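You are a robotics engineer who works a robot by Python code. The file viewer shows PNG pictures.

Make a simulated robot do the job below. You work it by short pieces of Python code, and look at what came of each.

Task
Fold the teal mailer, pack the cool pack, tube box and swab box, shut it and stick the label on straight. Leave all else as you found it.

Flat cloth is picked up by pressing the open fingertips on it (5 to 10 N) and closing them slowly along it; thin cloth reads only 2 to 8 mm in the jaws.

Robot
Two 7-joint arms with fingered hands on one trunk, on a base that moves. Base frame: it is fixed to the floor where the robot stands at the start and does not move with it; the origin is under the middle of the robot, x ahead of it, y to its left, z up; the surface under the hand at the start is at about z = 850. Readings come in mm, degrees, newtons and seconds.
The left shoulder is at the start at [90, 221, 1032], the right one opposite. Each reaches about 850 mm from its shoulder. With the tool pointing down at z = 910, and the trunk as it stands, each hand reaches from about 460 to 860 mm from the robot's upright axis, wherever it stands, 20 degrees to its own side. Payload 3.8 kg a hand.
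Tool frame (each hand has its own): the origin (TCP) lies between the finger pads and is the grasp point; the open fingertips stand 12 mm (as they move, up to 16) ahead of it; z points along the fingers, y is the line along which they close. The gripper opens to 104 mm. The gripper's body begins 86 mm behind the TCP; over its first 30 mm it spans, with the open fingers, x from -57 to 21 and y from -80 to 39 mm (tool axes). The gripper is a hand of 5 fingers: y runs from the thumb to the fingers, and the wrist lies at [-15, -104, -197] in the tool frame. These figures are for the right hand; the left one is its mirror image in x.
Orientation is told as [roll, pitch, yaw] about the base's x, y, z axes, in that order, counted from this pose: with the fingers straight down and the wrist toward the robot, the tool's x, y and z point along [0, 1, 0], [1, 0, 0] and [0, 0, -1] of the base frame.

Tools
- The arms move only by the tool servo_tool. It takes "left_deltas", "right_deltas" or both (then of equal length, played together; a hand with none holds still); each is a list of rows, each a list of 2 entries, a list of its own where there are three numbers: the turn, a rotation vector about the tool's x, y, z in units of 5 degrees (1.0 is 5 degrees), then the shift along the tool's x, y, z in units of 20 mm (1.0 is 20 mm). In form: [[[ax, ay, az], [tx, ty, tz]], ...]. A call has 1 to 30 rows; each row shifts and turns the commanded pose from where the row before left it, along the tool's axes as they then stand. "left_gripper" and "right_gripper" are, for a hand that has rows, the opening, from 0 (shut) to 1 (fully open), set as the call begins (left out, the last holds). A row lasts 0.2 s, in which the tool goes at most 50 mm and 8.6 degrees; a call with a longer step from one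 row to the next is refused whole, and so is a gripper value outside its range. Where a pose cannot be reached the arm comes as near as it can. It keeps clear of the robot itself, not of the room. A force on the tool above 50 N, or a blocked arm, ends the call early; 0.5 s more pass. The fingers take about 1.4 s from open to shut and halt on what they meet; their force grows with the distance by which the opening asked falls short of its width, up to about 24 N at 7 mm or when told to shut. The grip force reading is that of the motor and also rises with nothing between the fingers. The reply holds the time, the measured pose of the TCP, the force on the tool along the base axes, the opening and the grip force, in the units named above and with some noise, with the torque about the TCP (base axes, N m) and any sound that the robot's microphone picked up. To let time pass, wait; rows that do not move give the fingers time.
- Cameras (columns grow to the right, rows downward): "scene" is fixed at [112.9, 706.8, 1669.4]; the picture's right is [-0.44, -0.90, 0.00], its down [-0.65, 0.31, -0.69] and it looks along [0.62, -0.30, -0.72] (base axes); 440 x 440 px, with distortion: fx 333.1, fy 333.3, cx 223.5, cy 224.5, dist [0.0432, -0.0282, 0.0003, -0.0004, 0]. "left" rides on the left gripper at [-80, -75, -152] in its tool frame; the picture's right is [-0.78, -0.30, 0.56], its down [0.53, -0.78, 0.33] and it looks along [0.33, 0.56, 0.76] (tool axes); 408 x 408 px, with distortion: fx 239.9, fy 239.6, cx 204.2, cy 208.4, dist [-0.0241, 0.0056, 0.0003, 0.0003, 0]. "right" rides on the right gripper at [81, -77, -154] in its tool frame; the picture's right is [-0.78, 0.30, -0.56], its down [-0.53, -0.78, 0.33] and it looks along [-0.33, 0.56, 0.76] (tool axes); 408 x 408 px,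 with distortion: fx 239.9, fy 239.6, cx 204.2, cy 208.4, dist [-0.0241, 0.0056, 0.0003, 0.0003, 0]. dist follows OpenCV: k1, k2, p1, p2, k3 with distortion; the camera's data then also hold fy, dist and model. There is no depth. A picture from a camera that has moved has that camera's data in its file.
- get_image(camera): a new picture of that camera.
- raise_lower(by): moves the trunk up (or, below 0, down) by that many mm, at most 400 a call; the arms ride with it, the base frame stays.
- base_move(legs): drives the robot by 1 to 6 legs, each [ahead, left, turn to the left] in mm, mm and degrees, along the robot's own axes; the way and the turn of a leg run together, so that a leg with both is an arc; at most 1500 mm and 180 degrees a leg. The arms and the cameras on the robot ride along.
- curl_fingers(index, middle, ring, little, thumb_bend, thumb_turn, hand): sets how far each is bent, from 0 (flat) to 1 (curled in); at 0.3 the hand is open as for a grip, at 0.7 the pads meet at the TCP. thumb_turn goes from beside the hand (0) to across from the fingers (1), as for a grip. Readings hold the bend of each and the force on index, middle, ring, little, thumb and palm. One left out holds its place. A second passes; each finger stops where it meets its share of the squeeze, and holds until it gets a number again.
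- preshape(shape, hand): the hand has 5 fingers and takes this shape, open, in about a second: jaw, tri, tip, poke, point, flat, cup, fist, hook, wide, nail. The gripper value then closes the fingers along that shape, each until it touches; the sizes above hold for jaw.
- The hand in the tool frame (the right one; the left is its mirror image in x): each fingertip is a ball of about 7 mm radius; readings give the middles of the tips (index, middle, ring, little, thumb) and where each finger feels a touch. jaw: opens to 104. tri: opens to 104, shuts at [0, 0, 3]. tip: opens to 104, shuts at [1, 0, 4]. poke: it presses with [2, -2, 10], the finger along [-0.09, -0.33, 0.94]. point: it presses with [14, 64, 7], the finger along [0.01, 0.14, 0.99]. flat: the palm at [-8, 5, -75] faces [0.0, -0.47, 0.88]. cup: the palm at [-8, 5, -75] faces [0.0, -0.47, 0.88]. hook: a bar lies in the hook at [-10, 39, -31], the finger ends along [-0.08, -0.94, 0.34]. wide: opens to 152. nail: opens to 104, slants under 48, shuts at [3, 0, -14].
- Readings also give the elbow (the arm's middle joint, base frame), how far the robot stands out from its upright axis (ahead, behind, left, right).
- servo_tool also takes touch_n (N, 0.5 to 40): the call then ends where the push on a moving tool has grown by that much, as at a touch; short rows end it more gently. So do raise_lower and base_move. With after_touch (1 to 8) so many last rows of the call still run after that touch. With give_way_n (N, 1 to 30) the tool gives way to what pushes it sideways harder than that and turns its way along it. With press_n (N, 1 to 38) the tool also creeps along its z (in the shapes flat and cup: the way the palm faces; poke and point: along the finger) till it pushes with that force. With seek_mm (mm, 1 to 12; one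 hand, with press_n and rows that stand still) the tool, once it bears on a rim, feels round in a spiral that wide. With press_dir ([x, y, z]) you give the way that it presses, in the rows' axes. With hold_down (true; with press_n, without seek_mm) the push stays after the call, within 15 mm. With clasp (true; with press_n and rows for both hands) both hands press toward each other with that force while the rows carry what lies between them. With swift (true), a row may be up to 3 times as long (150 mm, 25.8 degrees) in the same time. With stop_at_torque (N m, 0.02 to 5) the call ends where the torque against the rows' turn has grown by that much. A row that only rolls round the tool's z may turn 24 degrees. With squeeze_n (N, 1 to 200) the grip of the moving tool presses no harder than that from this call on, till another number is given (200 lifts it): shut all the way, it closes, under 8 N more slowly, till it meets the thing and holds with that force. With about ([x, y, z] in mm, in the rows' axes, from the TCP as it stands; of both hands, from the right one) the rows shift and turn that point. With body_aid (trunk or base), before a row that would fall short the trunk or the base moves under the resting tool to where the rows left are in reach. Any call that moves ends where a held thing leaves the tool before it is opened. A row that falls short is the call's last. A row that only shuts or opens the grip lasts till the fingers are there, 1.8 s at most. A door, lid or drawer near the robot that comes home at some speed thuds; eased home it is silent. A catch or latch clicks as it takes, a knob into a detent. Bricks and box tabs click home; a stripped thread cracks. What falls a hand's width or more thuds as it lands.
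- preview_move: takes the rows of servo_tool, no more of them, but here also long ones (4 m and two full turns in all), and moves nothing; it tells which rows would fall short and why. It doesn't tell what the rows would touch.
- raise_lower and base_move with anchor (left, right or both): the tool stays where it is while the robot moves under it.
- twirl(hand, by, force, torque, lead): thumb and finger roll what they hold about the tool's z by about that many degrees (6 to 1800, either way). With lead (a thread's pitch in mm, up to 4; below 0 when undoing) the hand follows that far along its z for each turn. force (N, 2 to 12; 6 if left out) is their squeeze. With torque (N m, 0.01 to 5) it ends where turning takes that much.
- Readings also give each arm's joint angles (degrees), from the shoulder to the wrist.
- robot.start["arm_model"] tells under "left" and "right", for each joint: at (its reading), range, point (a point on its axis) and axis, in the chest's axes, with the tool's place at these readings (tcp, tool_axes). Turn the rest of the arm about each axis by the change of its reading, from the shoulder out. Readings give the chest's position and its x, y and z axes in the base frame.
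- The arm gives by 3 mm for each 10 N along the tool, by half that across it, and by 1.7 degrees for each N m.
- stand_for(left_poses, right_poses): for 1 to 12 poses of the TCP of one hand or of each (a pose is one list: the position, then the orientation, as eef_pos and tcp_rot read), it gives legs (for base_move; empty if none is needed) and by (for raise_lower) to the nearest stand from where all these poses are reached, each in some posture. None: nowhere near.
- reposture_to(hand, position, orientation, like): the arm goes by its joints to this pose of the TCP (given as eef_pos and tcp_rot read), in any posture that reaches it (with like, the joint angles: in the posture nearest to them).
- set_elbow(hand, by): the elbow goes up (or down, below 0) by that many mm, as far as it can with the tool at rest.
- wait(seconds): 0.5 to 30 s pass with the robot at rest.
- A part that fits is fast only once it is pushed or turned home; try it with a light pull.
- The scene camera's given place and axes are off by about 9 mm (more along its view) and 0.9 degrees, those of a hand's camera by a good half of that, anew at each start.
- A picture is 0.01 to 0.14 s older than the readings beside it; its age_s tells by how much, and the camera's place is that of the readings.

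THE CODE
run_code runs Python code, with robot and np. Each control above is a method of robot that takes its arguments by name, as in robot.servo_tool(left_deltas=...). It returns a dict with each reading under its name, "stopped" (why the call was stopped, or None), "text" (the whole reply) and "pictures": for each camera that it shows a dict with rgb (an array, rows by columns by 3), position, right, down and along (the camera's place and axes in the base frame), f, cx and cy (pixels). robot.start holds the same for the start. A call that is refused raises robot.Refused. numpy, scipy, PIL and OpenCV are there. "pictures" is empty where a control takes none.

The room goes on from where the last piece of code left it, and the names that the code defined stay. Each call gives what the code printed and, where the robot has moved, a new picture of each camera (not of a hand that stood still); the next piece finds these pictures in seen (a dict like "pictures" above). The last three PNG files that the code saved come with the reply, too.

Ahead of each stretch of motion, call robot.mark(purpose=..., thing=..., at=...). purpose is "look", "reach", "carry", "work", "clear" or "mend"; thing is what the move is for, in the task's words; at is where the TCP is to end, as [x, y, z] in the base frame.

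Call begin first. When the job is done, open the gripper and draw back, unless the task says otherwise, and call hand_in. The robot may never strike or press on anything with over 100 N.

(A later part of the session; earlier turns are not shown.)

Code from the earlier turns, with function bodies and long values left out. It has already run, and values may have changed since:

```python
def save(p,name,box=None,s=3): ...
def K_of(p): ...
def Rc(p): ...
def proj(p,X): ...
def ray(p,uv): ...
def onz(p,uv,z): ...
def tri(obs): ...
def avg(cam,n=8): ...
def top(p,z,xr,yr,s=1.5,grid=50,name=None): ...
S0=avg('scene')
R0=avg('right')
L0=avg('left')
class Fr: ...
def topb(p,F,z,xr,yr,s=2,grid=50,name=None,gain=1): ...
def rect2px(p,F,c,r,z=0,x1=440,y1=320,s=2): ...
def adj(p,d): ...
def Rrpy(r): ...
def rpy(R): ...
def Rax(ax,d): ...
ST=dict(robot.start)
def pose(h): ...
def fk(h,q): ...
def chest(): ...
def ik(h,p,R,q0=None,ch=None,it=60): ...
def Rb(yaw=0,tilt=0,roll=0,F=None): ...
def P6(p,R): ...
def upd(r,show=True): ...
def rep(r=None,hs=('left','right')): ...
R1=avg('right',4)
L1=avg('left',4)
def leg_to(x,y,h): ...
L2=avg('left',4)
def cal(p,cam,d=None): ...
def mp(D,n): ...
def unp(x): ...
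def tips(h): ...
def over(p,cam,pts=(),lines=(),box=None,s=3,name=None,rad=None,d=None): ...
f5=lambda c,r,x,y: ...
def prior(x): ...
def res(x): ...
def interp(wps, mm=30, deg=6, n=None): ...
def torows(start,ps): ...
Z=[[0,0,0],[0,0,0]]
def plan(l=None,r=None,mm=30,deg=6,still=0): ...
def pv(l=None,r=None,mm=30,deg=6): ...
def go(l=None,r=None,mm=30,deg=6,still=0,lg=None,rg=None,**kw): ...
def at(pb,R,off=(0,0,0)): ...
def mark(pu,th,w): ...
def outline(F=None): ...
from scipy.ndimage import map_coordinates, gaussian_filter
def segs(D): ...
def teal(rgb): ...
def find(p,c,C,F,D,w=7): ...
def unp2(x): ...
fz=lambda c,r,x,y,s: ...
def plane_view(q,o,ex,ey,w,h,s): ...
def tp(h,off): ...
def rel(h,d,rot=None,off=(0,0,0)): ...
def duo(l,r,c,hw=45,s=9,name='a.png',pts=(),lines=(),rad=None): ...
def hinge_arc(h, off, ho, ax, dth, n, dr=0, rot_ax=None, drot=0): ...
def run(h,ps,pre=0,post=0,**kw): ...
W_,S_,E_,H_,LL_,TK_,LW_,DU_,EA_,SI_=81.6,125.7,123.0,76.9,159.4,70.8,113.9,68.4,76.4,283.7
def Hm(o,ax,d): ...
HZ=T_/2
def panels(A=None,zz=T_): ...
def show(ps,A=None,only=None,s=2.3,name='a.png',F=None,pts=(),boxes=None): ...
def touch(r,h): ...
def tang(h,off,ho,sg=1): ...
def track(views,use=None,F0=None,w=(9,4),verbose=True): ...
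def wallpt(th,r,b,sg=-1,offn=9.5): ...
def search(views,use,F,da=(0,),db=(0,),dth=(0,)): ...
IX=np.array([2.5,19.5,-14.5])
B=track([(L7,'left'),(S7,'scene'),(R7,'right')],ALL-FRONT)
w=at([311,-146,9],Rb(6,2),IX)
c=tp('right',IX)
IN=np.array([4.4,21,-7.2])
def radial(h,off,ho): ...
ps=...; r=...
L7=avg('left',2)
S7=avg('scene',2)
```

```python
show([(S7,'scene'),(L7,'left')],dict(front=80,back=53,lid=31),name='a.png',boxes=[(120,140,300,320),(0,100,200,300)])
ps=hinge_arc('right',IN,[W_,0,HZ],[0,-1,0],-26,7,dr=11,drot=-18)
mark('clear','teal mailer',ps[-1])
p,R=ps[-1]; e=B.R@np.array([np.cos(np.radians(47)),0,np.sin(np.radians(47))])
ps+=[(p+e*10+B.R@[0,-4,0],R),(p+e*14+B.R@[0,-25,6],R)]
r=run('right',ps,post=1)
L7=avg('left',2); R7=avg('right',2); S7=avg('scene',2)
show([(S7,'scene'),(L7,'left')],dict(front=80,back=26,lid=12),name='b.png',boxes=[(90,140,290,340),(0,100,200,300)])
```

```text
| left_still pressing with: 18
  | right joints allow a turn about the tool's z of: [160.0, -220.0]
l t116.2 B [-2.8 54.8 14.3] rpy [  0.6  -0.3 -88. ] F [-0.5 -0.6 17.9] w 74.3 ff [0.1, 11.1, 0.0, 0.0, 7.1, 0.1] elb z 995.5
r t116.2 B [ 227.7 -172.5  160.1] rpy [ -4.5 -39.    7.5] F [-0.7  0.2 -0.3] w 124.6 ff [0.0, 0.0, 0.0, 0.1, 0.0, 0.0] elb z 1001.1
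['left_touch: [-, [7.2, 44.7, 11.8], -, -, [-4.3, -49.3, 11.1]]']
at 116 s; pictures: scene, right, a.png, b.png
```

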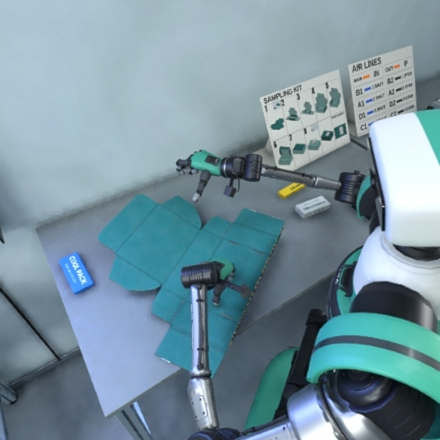

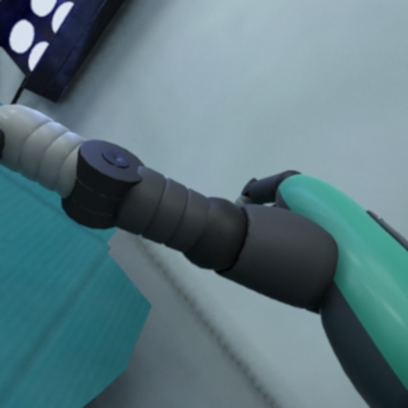

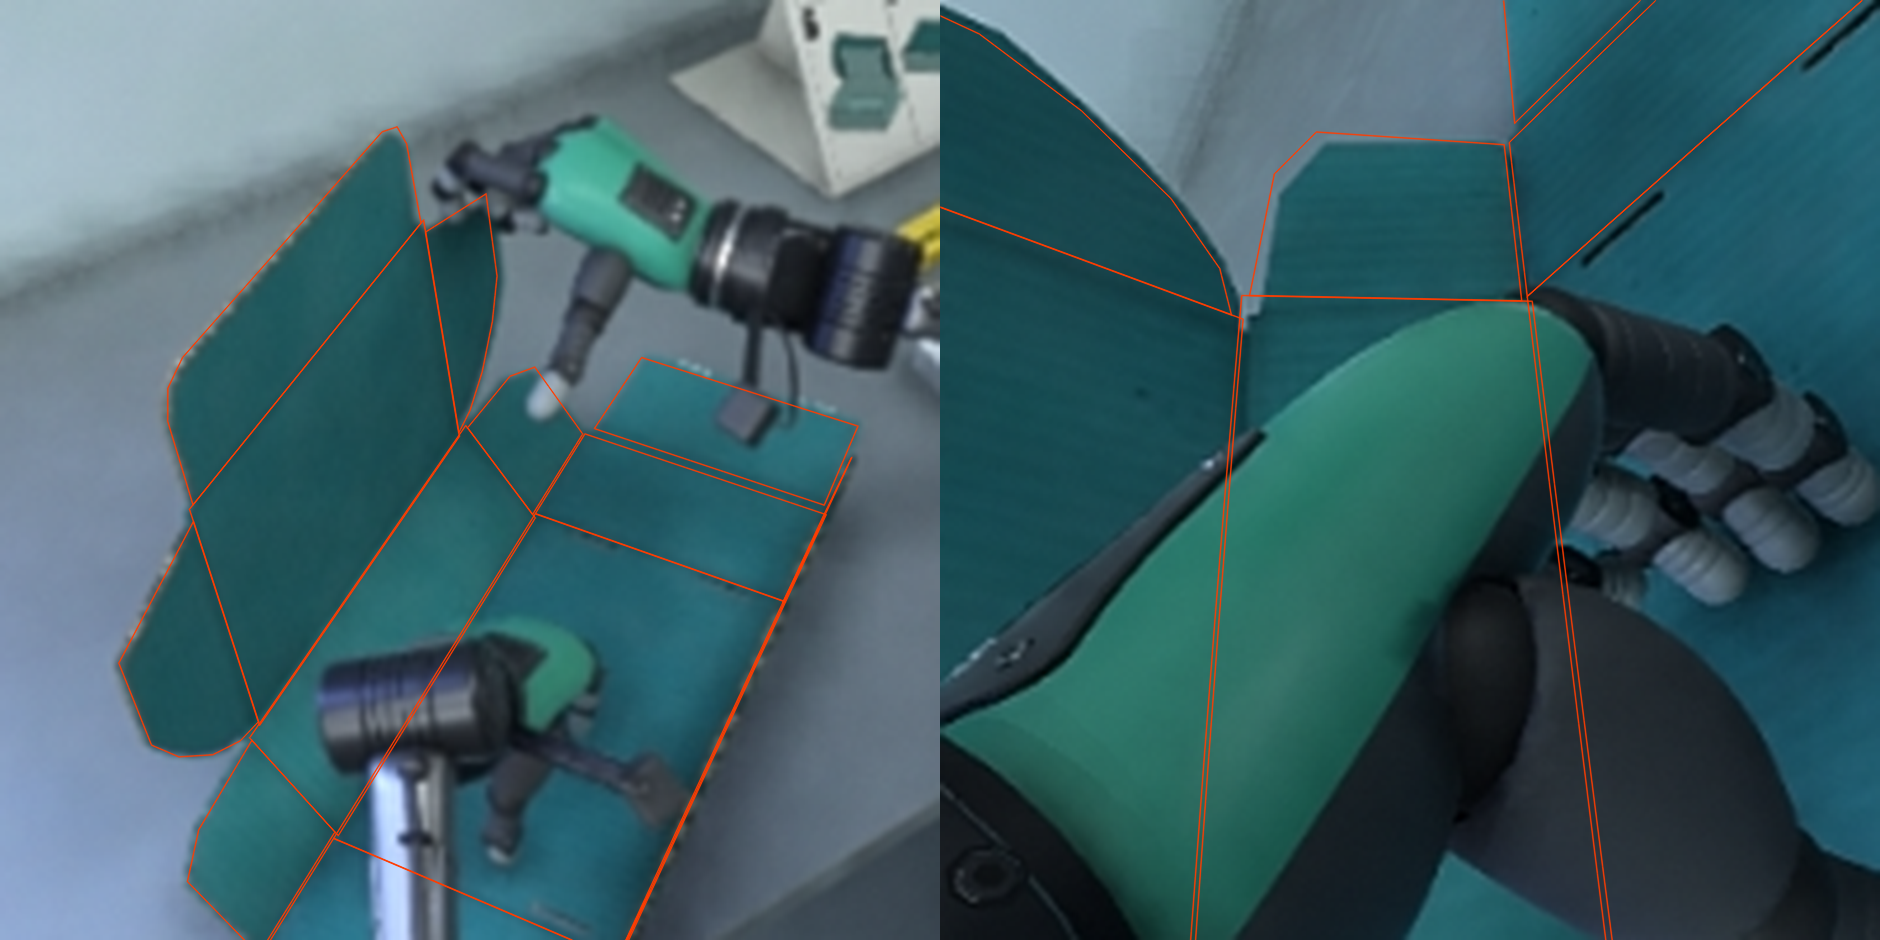

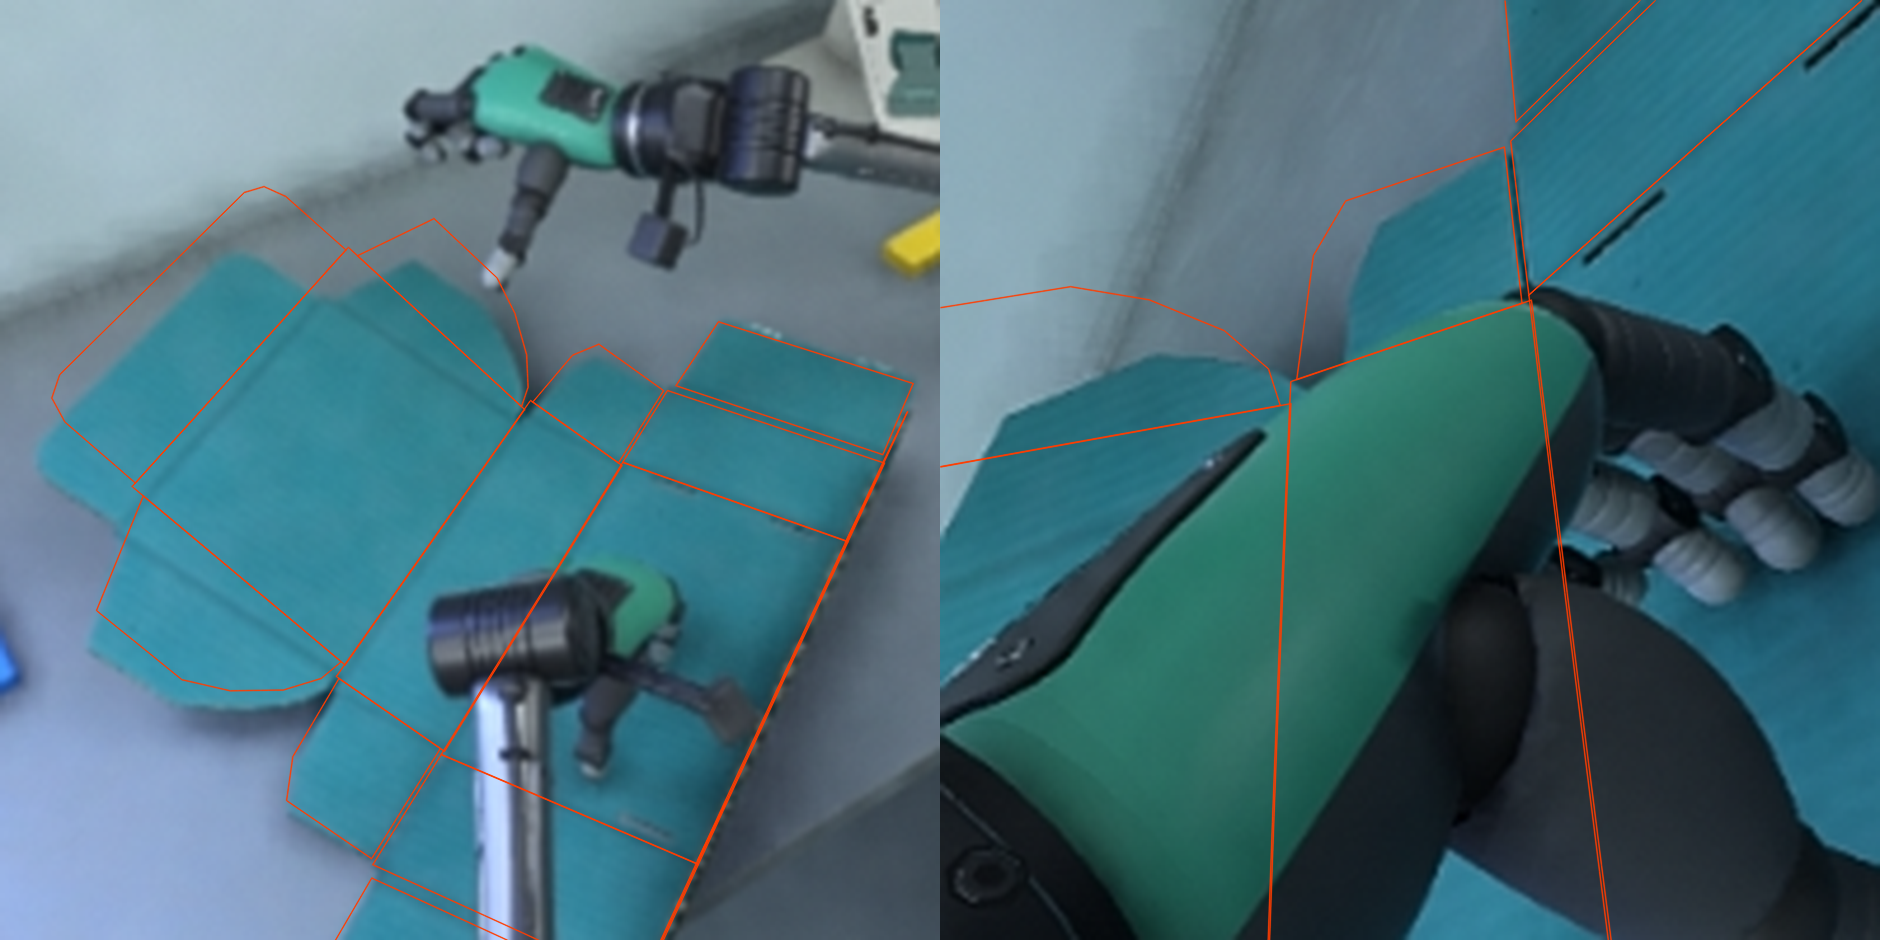

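```python
from scipy.optimize import minimize
def gradmaps(p,sig):
    I=p['rgb'].astype(float); ch=[np.log(I[...,1]+8)*1.0,(teal(p['rgb']))*3.0]
    return [(gaussian_filter(c,sig,order=(0,1)),gaussian_filter(c,sig,order=(1,0))) for c in ch]
def edge_score(q,G,Ls):
    s=0
    A=np.vstack([L[:-1] for L in Ls]); Bb=np.vstack([L[1:] for L in Ls]); ln=np.linalg.norm(Bb-A,axis=1); n=np.maximum(1,(ln/5).astype(int))
    idx=np.repeat(np.arange(len(A)),n); t=np.concatenate([(np.arange(k)+.5)/k for k in n]); X=A[idx]+(Bb-A)[idx]*t[:,None]; d=(Bb-A)[idx]/ln[idx,None]
    ok=(X-q['position'])@q['along']>30
    u=proj(q,X); v=proj(q,X+d)-u; v/=np.linalg.norm(v,axis=1)[:,None]+1e-9
    ok&=(u.min(1)>1)&(u.max(1)<q['rgb'].shape[0]-2)
    e=0
    for gx,gy in G: e=e+(map_coordinates(gx,[u[:,1],u[:,0]],order=1)*v[:,1]-map_coordinates(gy,[u[:,1],u[:,0]],order=1)*v[:,0])**2
    return (np.sqrt(np.sqrt(e)+1e-4)*ok).sum()
def fitang(views,A0,free,only,posefit=False,F0=None,sigs=(3,1.5,0.8),step=4):
    F0=F0 or B; x=np.array([A0.get(k,0) for k in free]+([0,0,0] if posefit else []),float); qs=[cal(p,c) for p,c in views]
    def mk(x):
        A={**A0,**dict(zip(free,x))}; F=Fr(*F0.w([x[-3],x[-2],0])[:2],F0.th+x[-1]/3,850) if posefit else F0
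        return A,F
    for sg in sigs:
        Gs=[gradmaps(p,sg) for p,c in views]
        def f(x):
            A,F=mk(x); P_=panels(A,zz=HZ); Ls=[F.w(P_[k]) for k in only]
            return -sum(edge_score(q,G,Ls) for q,G in zip(qs,Gs))
        x=minimize(f,x,method='Nelder-Mead',options=dict(initial_simplex=np.vstack([x,x+np.eye(len(x))*step*sg/3]),xatol=.1,fatol=.01)).x
    A,F=mk(x); print({k:round(float(A[k]),1) for k in free},np.round(F0.l(F.o),1),round(F.th-F0.th,2)); return A,F
V=[(S7,'scene'),(L7,'left'),(R7,'right')]
A1,_=fitang(V,dict(front=80,back=15,lid=4),['back','lid','tuck','dr'],['back','lid','tuck','dl','dr','ebl','ebr'])
show([(S7,'scene'),(R7,'right')],A1,name='b.png',boxes=[(90,140,290,340),(0,150,250,400)])
```

```text
{'back': 14.6, 'lid': 7.8, 'tuck': 3.5, 'dr': -0.3} [0. 0. 0.] 0.0
at 116 s; pictures: b.png
```

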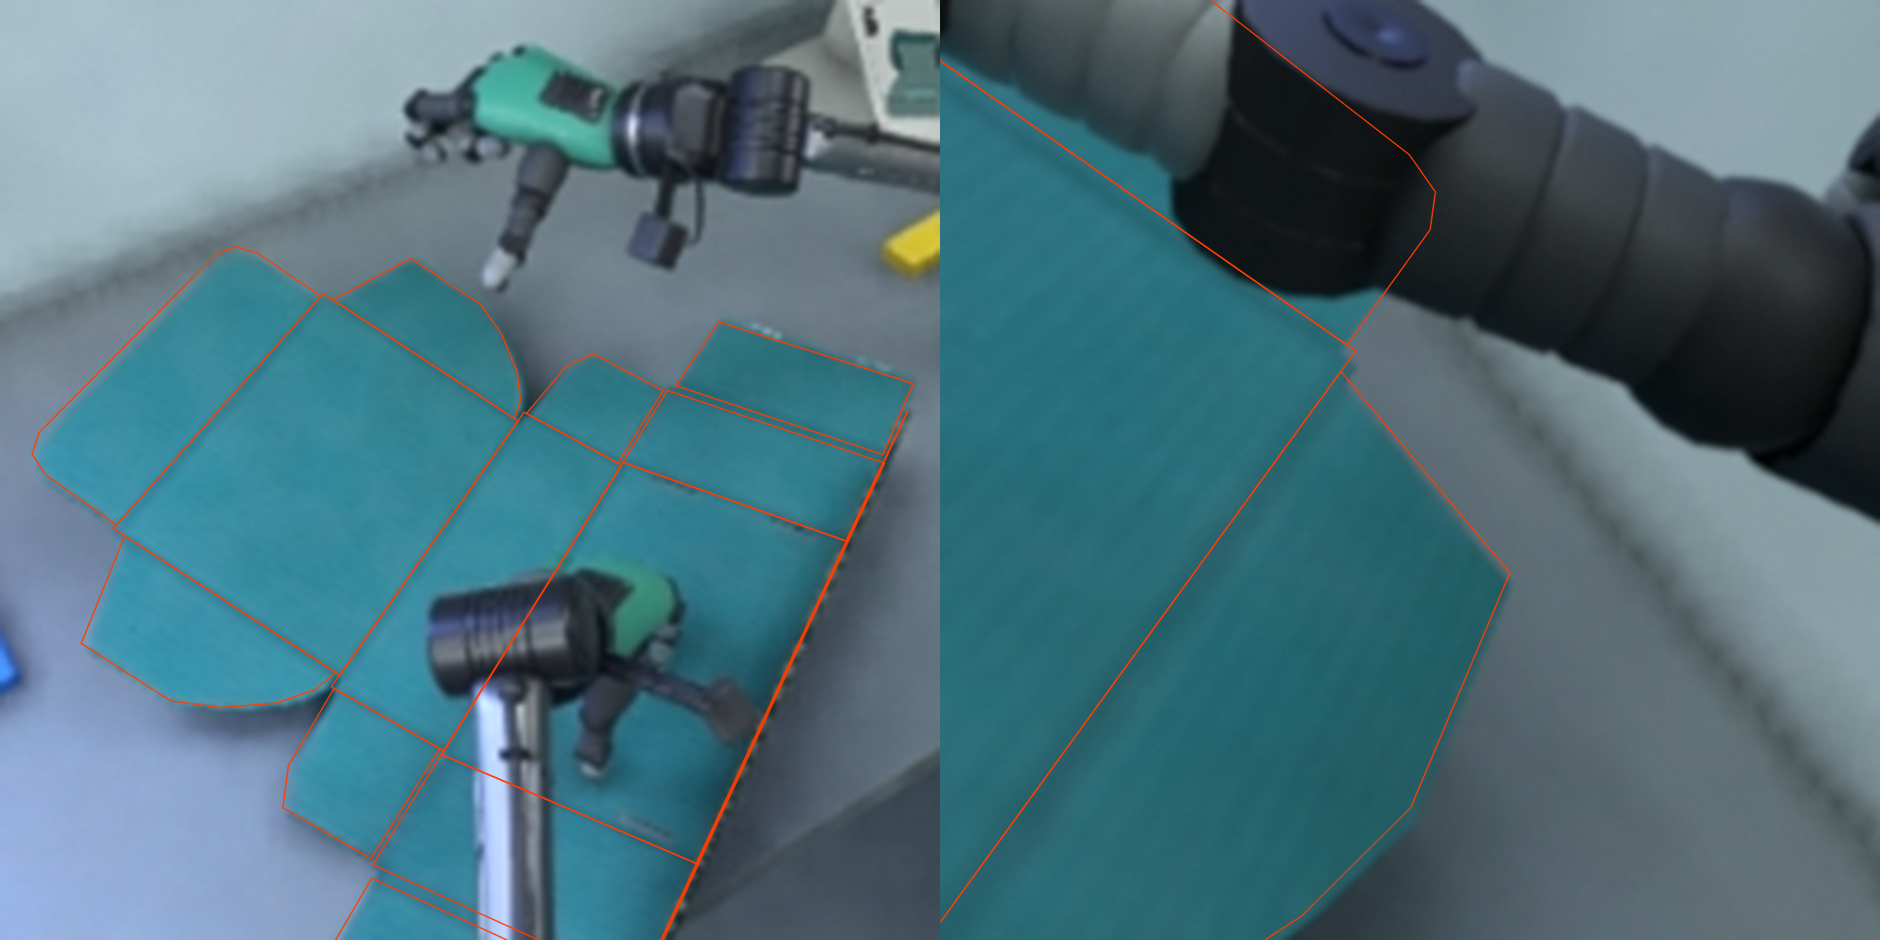

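```python
mark('reach','teal mailer',at([215,-190,40],Rb(85,25)))
r=upd(robot.preshape(shape='flat',hand='right'),False); print(ST['right_fingertips'],ST['right_bend'])
FI=np.array(ST['right_fingertips'][0])
def lidpt(th,lam,s,b,off=9):
    t=np.radians(th); u=np.radians(th+lam)
    return np.array([W_+H_*np.cos(t)+s*np.cos(u)+off*np.sin(u),b,HZ+H_*np.sin(t)+s*np.sin(u)-off*np.cos(u)])
for pb,y,t in(([222,-205,24],82,24),([218,-105,24],82,26),(lidpt(50,20,45,-105),88,28),(lidpt(90,23,38,-105),92,26),(lidpt(135,23,38,-105),92,20)):
    w=at(pb,Rb(y,t),FI); q,e,pts=ik('right',*w); print(np.round(pb),np.round(q),round(e,1),np.round(B.l(pts[3])),np.round(B.l(pts[5])),np.round(B.l(w[0]+np.array(ST['right_fingertips'])@w[1].T)).tolist())
```

```text
[[10.0, 91.9, -20.0], [-10.6, 100.3, -12.6], [-31.9, 89.2, -15.5], [-55.6, 64.5, -27.5], [46.8, 53.8, -46.9]] [0.05, 0.05, 0.08, 0.18, 0.34, 0.08]
[ 222 -205   24] [  68.   34.  -46.   18.  114.  -92. -109.] 49.0 [ -95. -267.  249.] [ 167. -431.  134.] [[222.0, -205.0, 24.0], [244.0, -197.0, 21.0], [263.0, -211.0, 19.0], [283.0, -242.0, 20.0], [179.0, -245.0, 33.0]]
[ 218 -105   24] [  67.   26.  -50.   18.  120.  -86. -107.] 16.4 [ -86. -229.  235.] [ 191. -353.  106.] [[218.0, -105.0, 24.0], [240.0, -97.0, 21.0], [259.0, -111.0, 19.0], [279.0, -142.0, 19.0], [175.0, -145.0, 31.0]]
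[ 155. -105.  100.] [ 59.  41. -46.  49. 123. -88. -94.] 0.1 [-154. -327.  207.] [ 171. -362.  164.] [[155.0, -105.0, 100.0], [176.0, -95.0, 97.0], [197.0, -107.0, 94.0], [219.0, -135.0, 93.0], [116.0, -150.0, 105.0]]
[  75. -105.  117.] [ 47.  56. -40.  76. 127. -84. -88.] 0.0 [-219. -380.  208.] [ 109. -358.  190.] [[75.0, -105.0, 117.0], [95.0, -93.0, 114.0], [117.0, -104.0, 112.0], [142.0, -131.0, 112.0], [40.0, -152.0, 124.0]]
[  -5. -105.   78.] [ 31.  72. -39.  97. 130. -72. -90.] 0.0 [-286. -421.  242.] [  29. -349.  178.] [[-5.0, -105.0, 78.0], [16.0, -94.0, 74.0], [37.0, -105.0, 73.0], [62.0, -131.0, 76.0], [-40.0, -151.0, 91.0]]
at 117 s; pictures: scene, right, left
```

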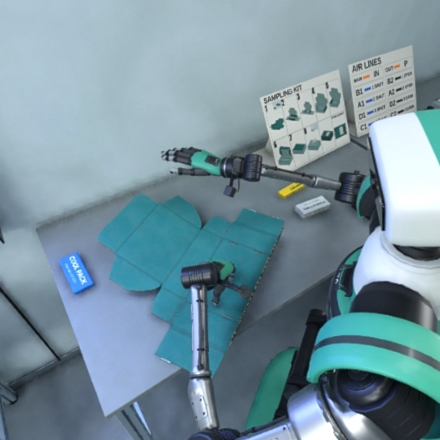

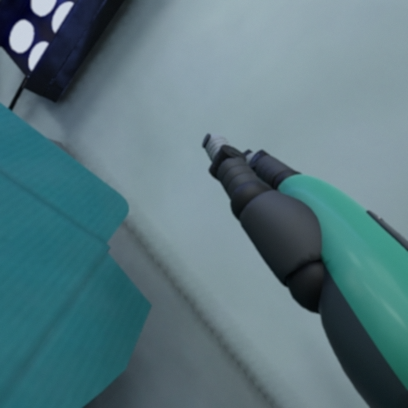

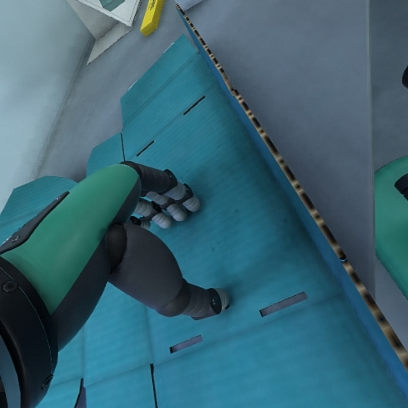

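```python
W1=[at([235,-235,110],Rb(40,30),FI),at([232,-215,38],Rb(58,26),FI),at([240,-155,32],Rb(62,28),FI)]
for w in W1+[at(lidpt(32,16,70,-135),Rb(72,28),FI),at(lidpt(50,20,50,-108),Rb(86,28),FI)]:
    q,e,pts=ik('right',*w); print(np.round(B.l(w[0]+w[1]@FI)),np.round(q),round(e,1),'elb',np.round(B.l(pts[3])),'wr',np.round(B.l(pts[5])),'thumb',np.round(B.l(w[0]+w[1]@[107,-36,-84])),'cam',np.round(B.l(w[0]+w[1]@[81,-77,-154])))
pv(None,W1+[at(lidpt(32,16,70,-135),Rb(72,28),FI),at(lidpt(50,20,50,-108),Rb(86,28),FI),at(lidpt(90,23,38,-105),Rb(92,26),FI)])
```

```text
[ 235. -235.  110.] [ 33.  66. -35.  80. 133. -38. -74.] 0.2 elb [-271. -410.  223.] wr [  53. -420.  165.] thumb [  63. -252.  101.] cam [  26. -318.  142.]
[ 232. -215.   38.] [ 51.  47. -42.  44. 127. -67. -93.] 0.0 elb [-186. -350.  196.] wr [ 119. -444.  111.] thumb [  74. -285.   39.] cam [  60. -356.   84.]
[ 240. -155.   32.] [  91.   39. -143.   43.   35.   62.   58.] 0.0 elb [-119. -322.  285.] wr [ 142. -393.   96.] thumb [  87. -236.   28.] cam [  78. -309.   71.]
[ 200. -135.   88.] [ 54.  46. -43.  55. 125. -74. -89.] 0.1 elb [-179. -347.  200.] wr [ 145. -387.  152.] thumb [  64. -241.   85.] cam [  67. -315.  127.]
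[ 157. -108.  104.] [ 58.  43. -45.  53. 124. -86. -92.] 0.1 elb [-162. -335.  206.] wr [ 164. -366.  169.] thumb [  50. -244.  101.] cam [  71. -315.  143.]
every row is in reach
right fingertips at the last pose, as now bent (base frame): [[746.0, 396.0, 970.0], [754.0, 417.0, 967.0], [778.0, 424.0, 964.0], [814.0, 420.0, 964.0], [749.0, 337.0, 978.0]]
at 117 s; pictures: scene
```

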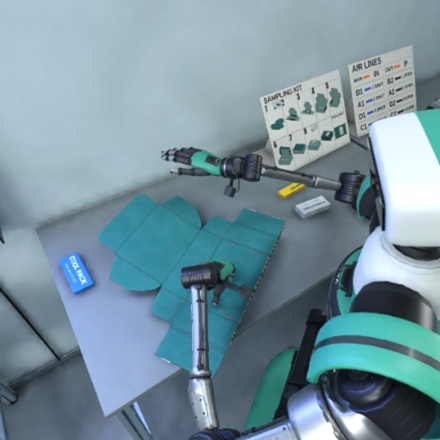

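```python
s0,r0,r1,l0,l1=cal(S0,'scene'),cal(R0,'right'),cal(R1,'right'),cal(L0,'left'),cal(L1,'left')
for n,o in (('card low left',[(s0,(279.5,177)),(r0,(165,94.5)),(r1,(142.5,130)),(l1,(276,77))]),('card top left',[(s0,(260.5,97)),(r1,(213,-2))]),('card foot',[(s0,(248,155)),(r0,(183,47)),(l1,(241,59))])):
    X,e=tri(o); print(n,np.round(X),np.round(B.l(X)),e)
print('tube',np.round(B.l([770,45,850])),'swab',np.round(B.l([880,30,850])))
```

```text
card low left [948.  53. 859.] [  11. -498.    9.] [array([-0. ,  0.3]), array([ 0.7, -0.6]), array([-0.2, -0.4]), array([0.6, 0.2])]
card top left [1092.   82. 1119.] [ 139. -567.  269.] [array([-0.1,  0.5]), array([ 0.7, -0.7])]
card foot [1136.   89.  854.] [ 178. -590.    4.] [array([-0.1, -0. ]), array([ 0.3, -0.5]), array([0.3, 0.3])]
tube [-132. -390.    0.] swab [ -57. -472.    0.]
at 117 s; pictures: none, as the robot has not moved
```

```python
W1=[at([235,-228,110],Rb(38,30),FI),at([232,-210,36],Rb(55,27),FI),at([240,-155,31],Rb(61,28),FI)]
mark('reach','teal mailer',W1[-1])
r=upd(robot.curl_fingers(thumb_turn=0.0,thumb_bend=0.2,hand='right'),False); print(ST['right_fingertips'])
r=go(None,W1,mm=22,deg=6,still=1); print(np.round(B.l(tips('right'))),ST['right_fingertips'])
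```

```text
[[10.7, 96.1, -24.0], [-10.9, 106.2, -19.1], [-33.2, 97.3, -24.0], [-55.1, 74.8, -35.4], [102.2, -1.7, -67.2]]
  | left_still pressing with: 18
  | right joints allow a turn about the tool's z of: [40.0, -10.0]
l t122.0 B [-3.7 55.4 14.6] rpy [  0.6  -0.4 -87.9] F [-0.3 -0.7 17.7] w 71.4 ff [0.1, 11.6, 0.0, 0.0, 5.8, 0.0] elb z 992.5
r t122.0 B [ 213.2 -222.2  -28.5] rpy [  0.3 -27.8  61. ] F [-0.1 -0.   0.1] w 159.9 ff [0.4, 0.0, 0.0, 0.0, 0.0, 0.1] elb z 1029.8
  err right [-0.8  0.4  1.3] 0.3
[[ 240. -153.   38.]
 [ 263. -153.   37.]
 [ 279. -173.   38.]
 [ 286. -206.   37.]
 [  85. -233.   30.]] [[10.7, 96.1, -24.0], [-10.1, 105.9, -18.8], [-33.2, 97.3, -24.0], [-55.1, 74.8, -35.4], [107.5, -36.1, -85.0]]
at 122 s; pictures: scene, right
```

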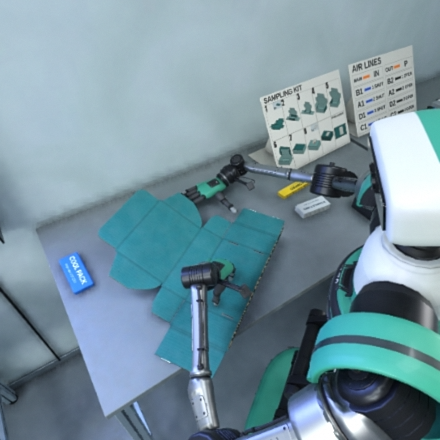

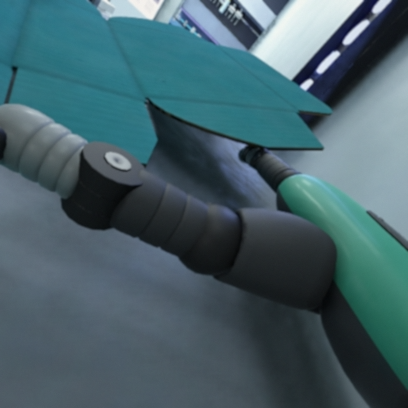

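```python
FI=np.array([10.7,96.1,-24.0])
Wp=[at(lidpt(30,15,72,-135),Rb(72,29),FI),at(lidpt(42,18,60,-110),Rb(84,30),FI),at(lidpt(55,21,52,-95),Rb(91,30),FI),at(lidpt(67,22,50,-90),Rb(94,29),FI),at(lidpt(78,23,50,-88),Rb(95,28),FI)]
mark('work','teal mailer',Wp[-1]); pv(None,Wp)
r=go(None,Wp,mm=12,deg=4,still=2); print(touch(r,'right'))
L7=avg('left',2); R7=avg('right',2); S7=avg('scene',2)
A1,_=fitang([(S7,'scene'),(L7,'left')],dict(front=80,back=78,lid=22),['back','lid'],['back','lid','tuck','dl','dr','ebl','ebr'],step=6)
show([(S7,'scene'),(L7,'left')],A1,name='b.png',boxes=[(110,130,330,350),(0,0,408,408)])
for p_,c_,uv in((L0,'left',(77,386)),(L0,'left',(407,142)),(S0,'scene',(105,414)),(S0,'scene',(330,273)),(L2,'left',(226,313))): X=onz(cal(p_,c_),uv,850); print(np.round(X),np.round(B.l(X)))
```

```text
every row is in reach
right fingertips at the last pose, as now bent (base frame): [[753.0, 423.0, 979.0], [760.0, 446.0, 979.0], [783.0, 454.0, 979.0], [817.0, 452.0, 978.0], [786.0, 252.0, 970.0]]
  | left_mean force: [-1.11, -0.72, 17.29]
  | left_still pressing with: 18
  | right_mean force: [1.56, 0.59, -0.51]
  | right joints allow a turn about the tool's z of: [250.0, -80.0]
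l t125.6 B [-4.  55.3 15. ] rpy [  0.6  -0.2 -87.8] F [-1.3 -1.1 18.2] w 75.1 ff [0.0, 12.6, 0.1, 0.0, 5.4, 0.0] elb z 993.7
r t125.6 B [ 114.1 -162.9   61.9] rpy [  0.2 -28.2  94.8] F [ 1.7  0.5 -0.1] w 161.0 ff [1.9, 0.1, 0.0, 0.1, 0.1, 0.1] elb z 1049.7
  err right [ 0.2 -2.5  0.7] 0.3
['right_touch: [[14.0, 96.1, -22.4], -, -, -, -]']
{'back': 77.1, 'lid': 22.9} [0. 0. 0.] 0.0
[414. 814. 850.] [ 86. 429.   0.]
[521.  21. 850.] [-339. -249.    0.]
[417. 828. 850.] [ 98. 437.   0.]
[507. 154. 850.] [-264. -139.    0.]
[415. 829. 850.] [ 96. 440.   0.]
at 126 s; pictures: scene, right, left, b.png
```

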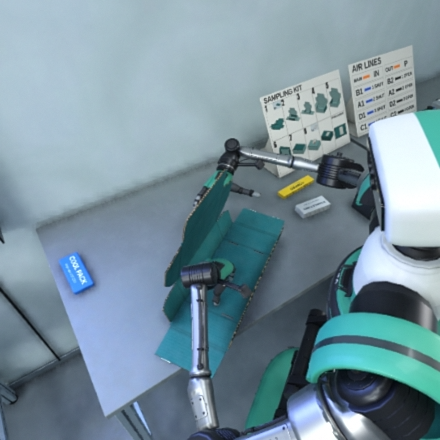

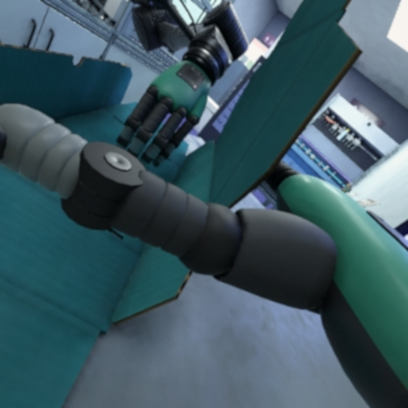

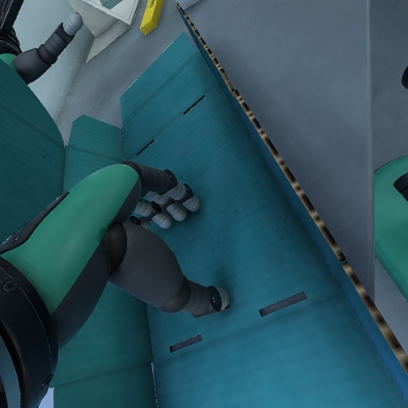

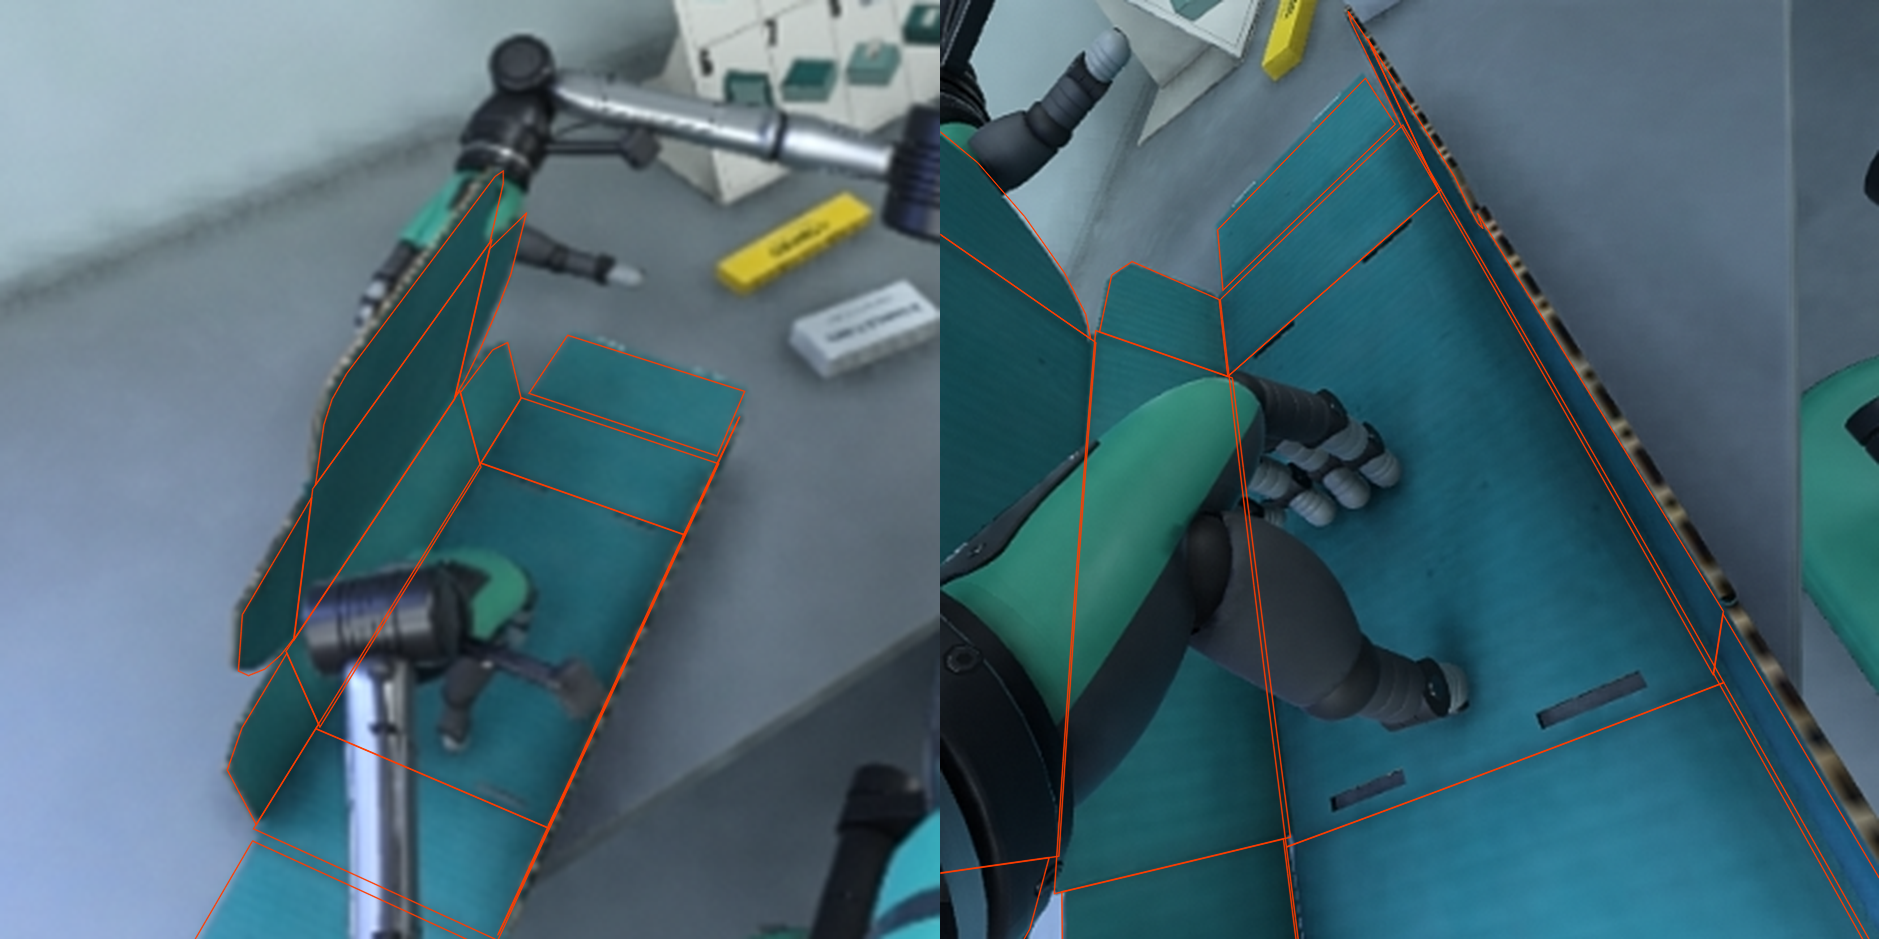

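```python
Wp=[at(lidpt(60,18,50,-90),Rb(93,29),FI),at(lidpt(43,11,52,-95),Rb(90,30),FI)]
mark('work','teal mailer',Wp[-1])
r=go(None,Wp,mm=16,deg=5,still=1); print(touch(r,'right'))
wl=[rel('left',[0,0,20]),at([5,170,36],Rb(-75,0)),at([35,250,30],Rb(-32,0)),at([35,250,22],Rb(-32,0))]
mark('reach','teal mailer',wl[-1]); pv(wl)
r=go(wl,None,mm=25,deg=7,lg=0.45)
r=upd(robot.servo_tool(left_deltas=[Z]*9,press_n=26,hold_down=True)); print(np.round(B.l(tips('left'))))
L7=avg('left',2); R7=avg('right',2); S7=avg('scene',2)
A1,F1=fitang([(S7,'scene'),(L7,'left'),(R7,'right')],dict(front=80,back=42,lid=10),['back','lid','front'],['front','efl','efr','back','lid','tuck','dl','dr','ebl','ebr','ir','il'],posefit=True)
show([(S7,'scene'),(L7,'left')],A1,F=F1,name='b.png',boxes=[(110,130,330,350),(0,0,408,408)])
```

```text
| left_still pressing with: 18
  | right joints allow a turn about the tool's z of: [230.0, 0.0]
l t127.5 B [-3.9 55.3 15.1] rpy [  0.7  -0.4 -87.8] F [-0.4 -0.7 17.1] w 75.0 ff [0.0, 10.3, 0.1, 0.0, 7.6, 0.0] elb z 994.7
r t127.5 B [ 187.2 -165.4   22.2] rpy [ -0.2 -30.1  90.6] F [-0.5  0.2 -0.1] w 159.8 ff [0.1, 0.0, 0.1, 0.0, 0.0, 0.3] elb z 1075.9
  err right [0.8 0.8 0.3] 0.5
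[]
every row is in reach
left fingertips at the last pose, as now bent (base frame): [[532.0, 645.0, 860.0], [530.0, 662.0, 860.0], [528.0, 679.0, 863.0], [527.0, 693.0, 877.0], [444.0, 639.0, 862.0]]
  | left joints allow a turn about the tool's z of: [200.0, -70.0]
l t130.4 B [ 35.7 250.1  15. ] rpy [  0.2   0.9 -32.1] F [-0.3 -1.1  2.9] w 71.0 ff [0.1, 2.6, 0.1, 0.1, 0.0, 0.0] elb z 1059.5
r t130.4 B [ 187.9 -164.8   22.3] rpy [ -0.2 -30.   90.4] F [0.5 0.8 0.5] w 159.8 ff [0.1, 0.0, 0.1, 0.0, 0.0, 0.3] elb z 1073.1
  err left [ 0.7  0.1 -7. ] 0.9
  | left_mean force: [-1.16, 0.4, 22.19]
  | left_still pressing with: 26
  | right_mean force: [0.37, 0.26, -0.35]
  | left joints allow a turn about the tool's z of: [200.0, -80.0]
l t132.4 B [ 36.2 249.7  14.6] rpy [  0.3  -0.1 -31.9] F [-1.3  1.4 25.5] w 73.7 ff [14.0, 0.0, 0.1, 0.1, 11.9, 0.0] elb z 1057.6
r t132.4 B [ 186.5 -164.3   21.1] rpy [ -0.3 -30.   90.6] F [-0.   0.3  0.5] w 159.8 ff [0.1, 0.1, 0.1, 0.0, 0.0, 0.3] elb z 1073.1
[[ 69. 222.  10.]
 [ 79. 236.  11.]
 [ 88. 250.  14.]
 [ 97. 262.  28.]
 [ -1. 273.  11.]]
{'back': 46.2, 'lid': 10.4, 'front': 85.6} [-4.6 -0.9  0. ] -0.57
at 132 s; pictures: scene, right, left, b.png
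```

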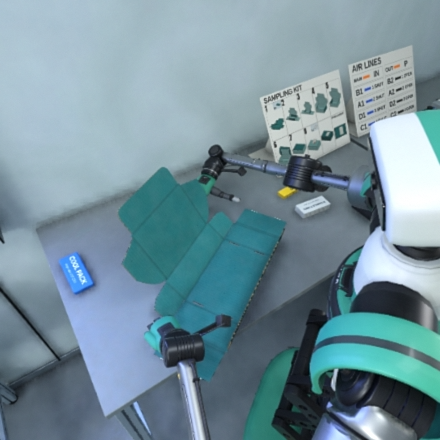

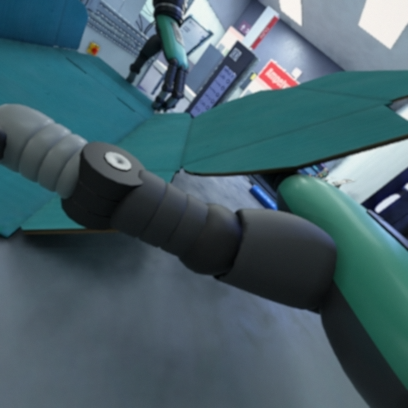

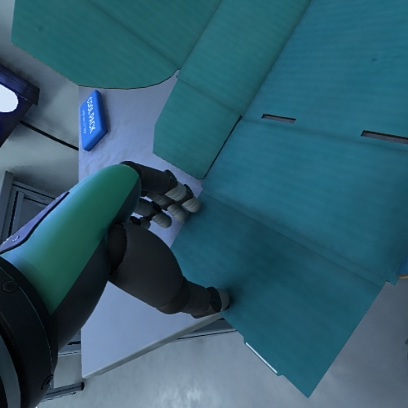

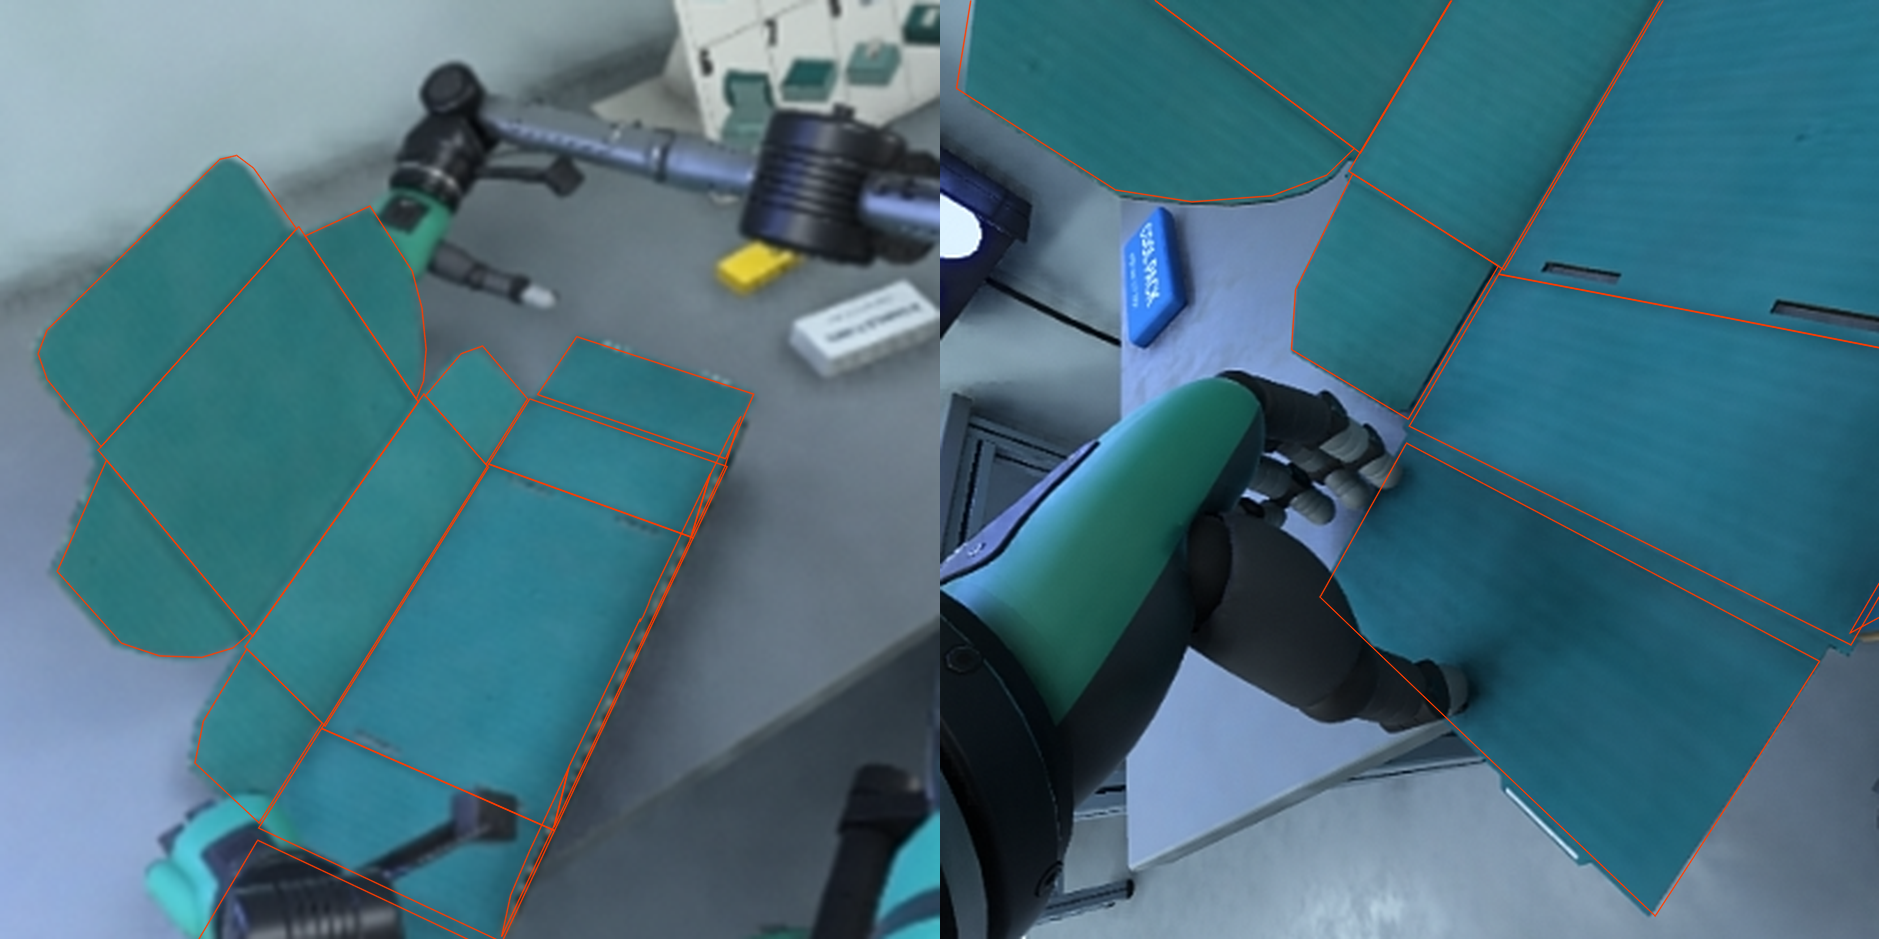

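```python
B=F1
Wp=[at(lidpt(th,lam,46,-88),Rb(y,t),FI) for th,lam,y,t in((60,16,93,29),(76,22,95,28),(90,23,95,27),(104,24,95,26),(118,25,95,24),(132,25,95,22))]
mark('work','teal mailer',Wp[-1]); pv(None,Wp)
r=go(None,Wp[:3],mm=14,deg=4); print(touch(r,'right'),touch(r,'left'))
if ST['left_finger forces'][0]>5:
    r=go(None,Wp[3:],mm=12,deg=4,still=3); print(touch(r,'right'))
L7=avg('left',2); R7=avg('right',2); S7=avg('scene',2)
A1,F1=fitang([(S7,'scene'),(L7,'left'),(R7,'right')],dict(front=82,back=130,lid=25),['back','lid'],['back','lid','tuck','dl','dr','ebl','ebr','ir','il'],posefit=True,step=6)
show([(S7,'scene'),(L7,'left')],A1,F=F1,name='b.png',boxes=[(120,150,340,370),(0,0,408,408)])
```

```text
every row is in reach
right fingertips at the last pose, as now bent (base frame): [[668.0, 352.0, 937.0], [675.0, 374.0, 935.0], [698.0, 383.0, 936.0], [732.0, 380.0, 938.0], [699.0, 180.0, 943.0]]
  | left_still pressing with: 26
  | right joints allow a turn about the tool's z of: [240.0, -100.0]
l t134.7 B [ 37.9 250.7  14.5] rpy [  0.4  -0.2 -31.6] F [-1.1  0.6 24.8] w 72.2 ff [13.2, 0.0, 0.0, 0.0, 12.1, 0.0] elb z 1057.6
r t134.7 B [  87.7 -160.6   59.2] rpy [  0.4 -26.9  94.3] F [ 2.  -0.6  0.4] w 160.6 ff [1.5, 0.0, 0.0, 0.0, 0.1, 0.0] elb z 1045.1
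  err right [-1.3  1.  -0. ] 0.6
['right_touch: [[15.1, 96.7, -21.8], -, -, -, -]'] ['left_touch: [[-9.7, 46.8, 10.8], -, -, -, [-2.8, -48.6, 11.1]]']
  | left_mean force: [-1.77, 0.36, 25.0]
  | left_still pressing with: 26
  | right_mean force: [0.54, 1.58, 1.3]
  | right joints allow a turn about the tool's z of: [60.0, -110.0]
l t137.4 B [ 39.5 251.   13.9] rpy [  0.2  -0.1 -32.3] F [-2.3  1.4 24.9] w 73.1 ff [14.2, 0.1, 0.0, 0.1, 11.4, 0.0] elb z 1057.6
r t137.4 B [  10.7 -167.9   27.4] rpy [ -0.3 -22.4  95.2] F [1.8 0.7 0.9] w 161.4 ff [1.8, 0.1, 0.0, 0.0, 0.0, 0.0] elb z 1072.9
  err right [ 1.7 -1.   0.7] 0.5
['right_touch: [[13.8, 96.5, -22.2], -, -, -, -]']
{'back': 126.8, 'lid': 23.7} [-8.   1.3  0. ] -1.91
at 137 s; pictures: scene, right, b.png
```

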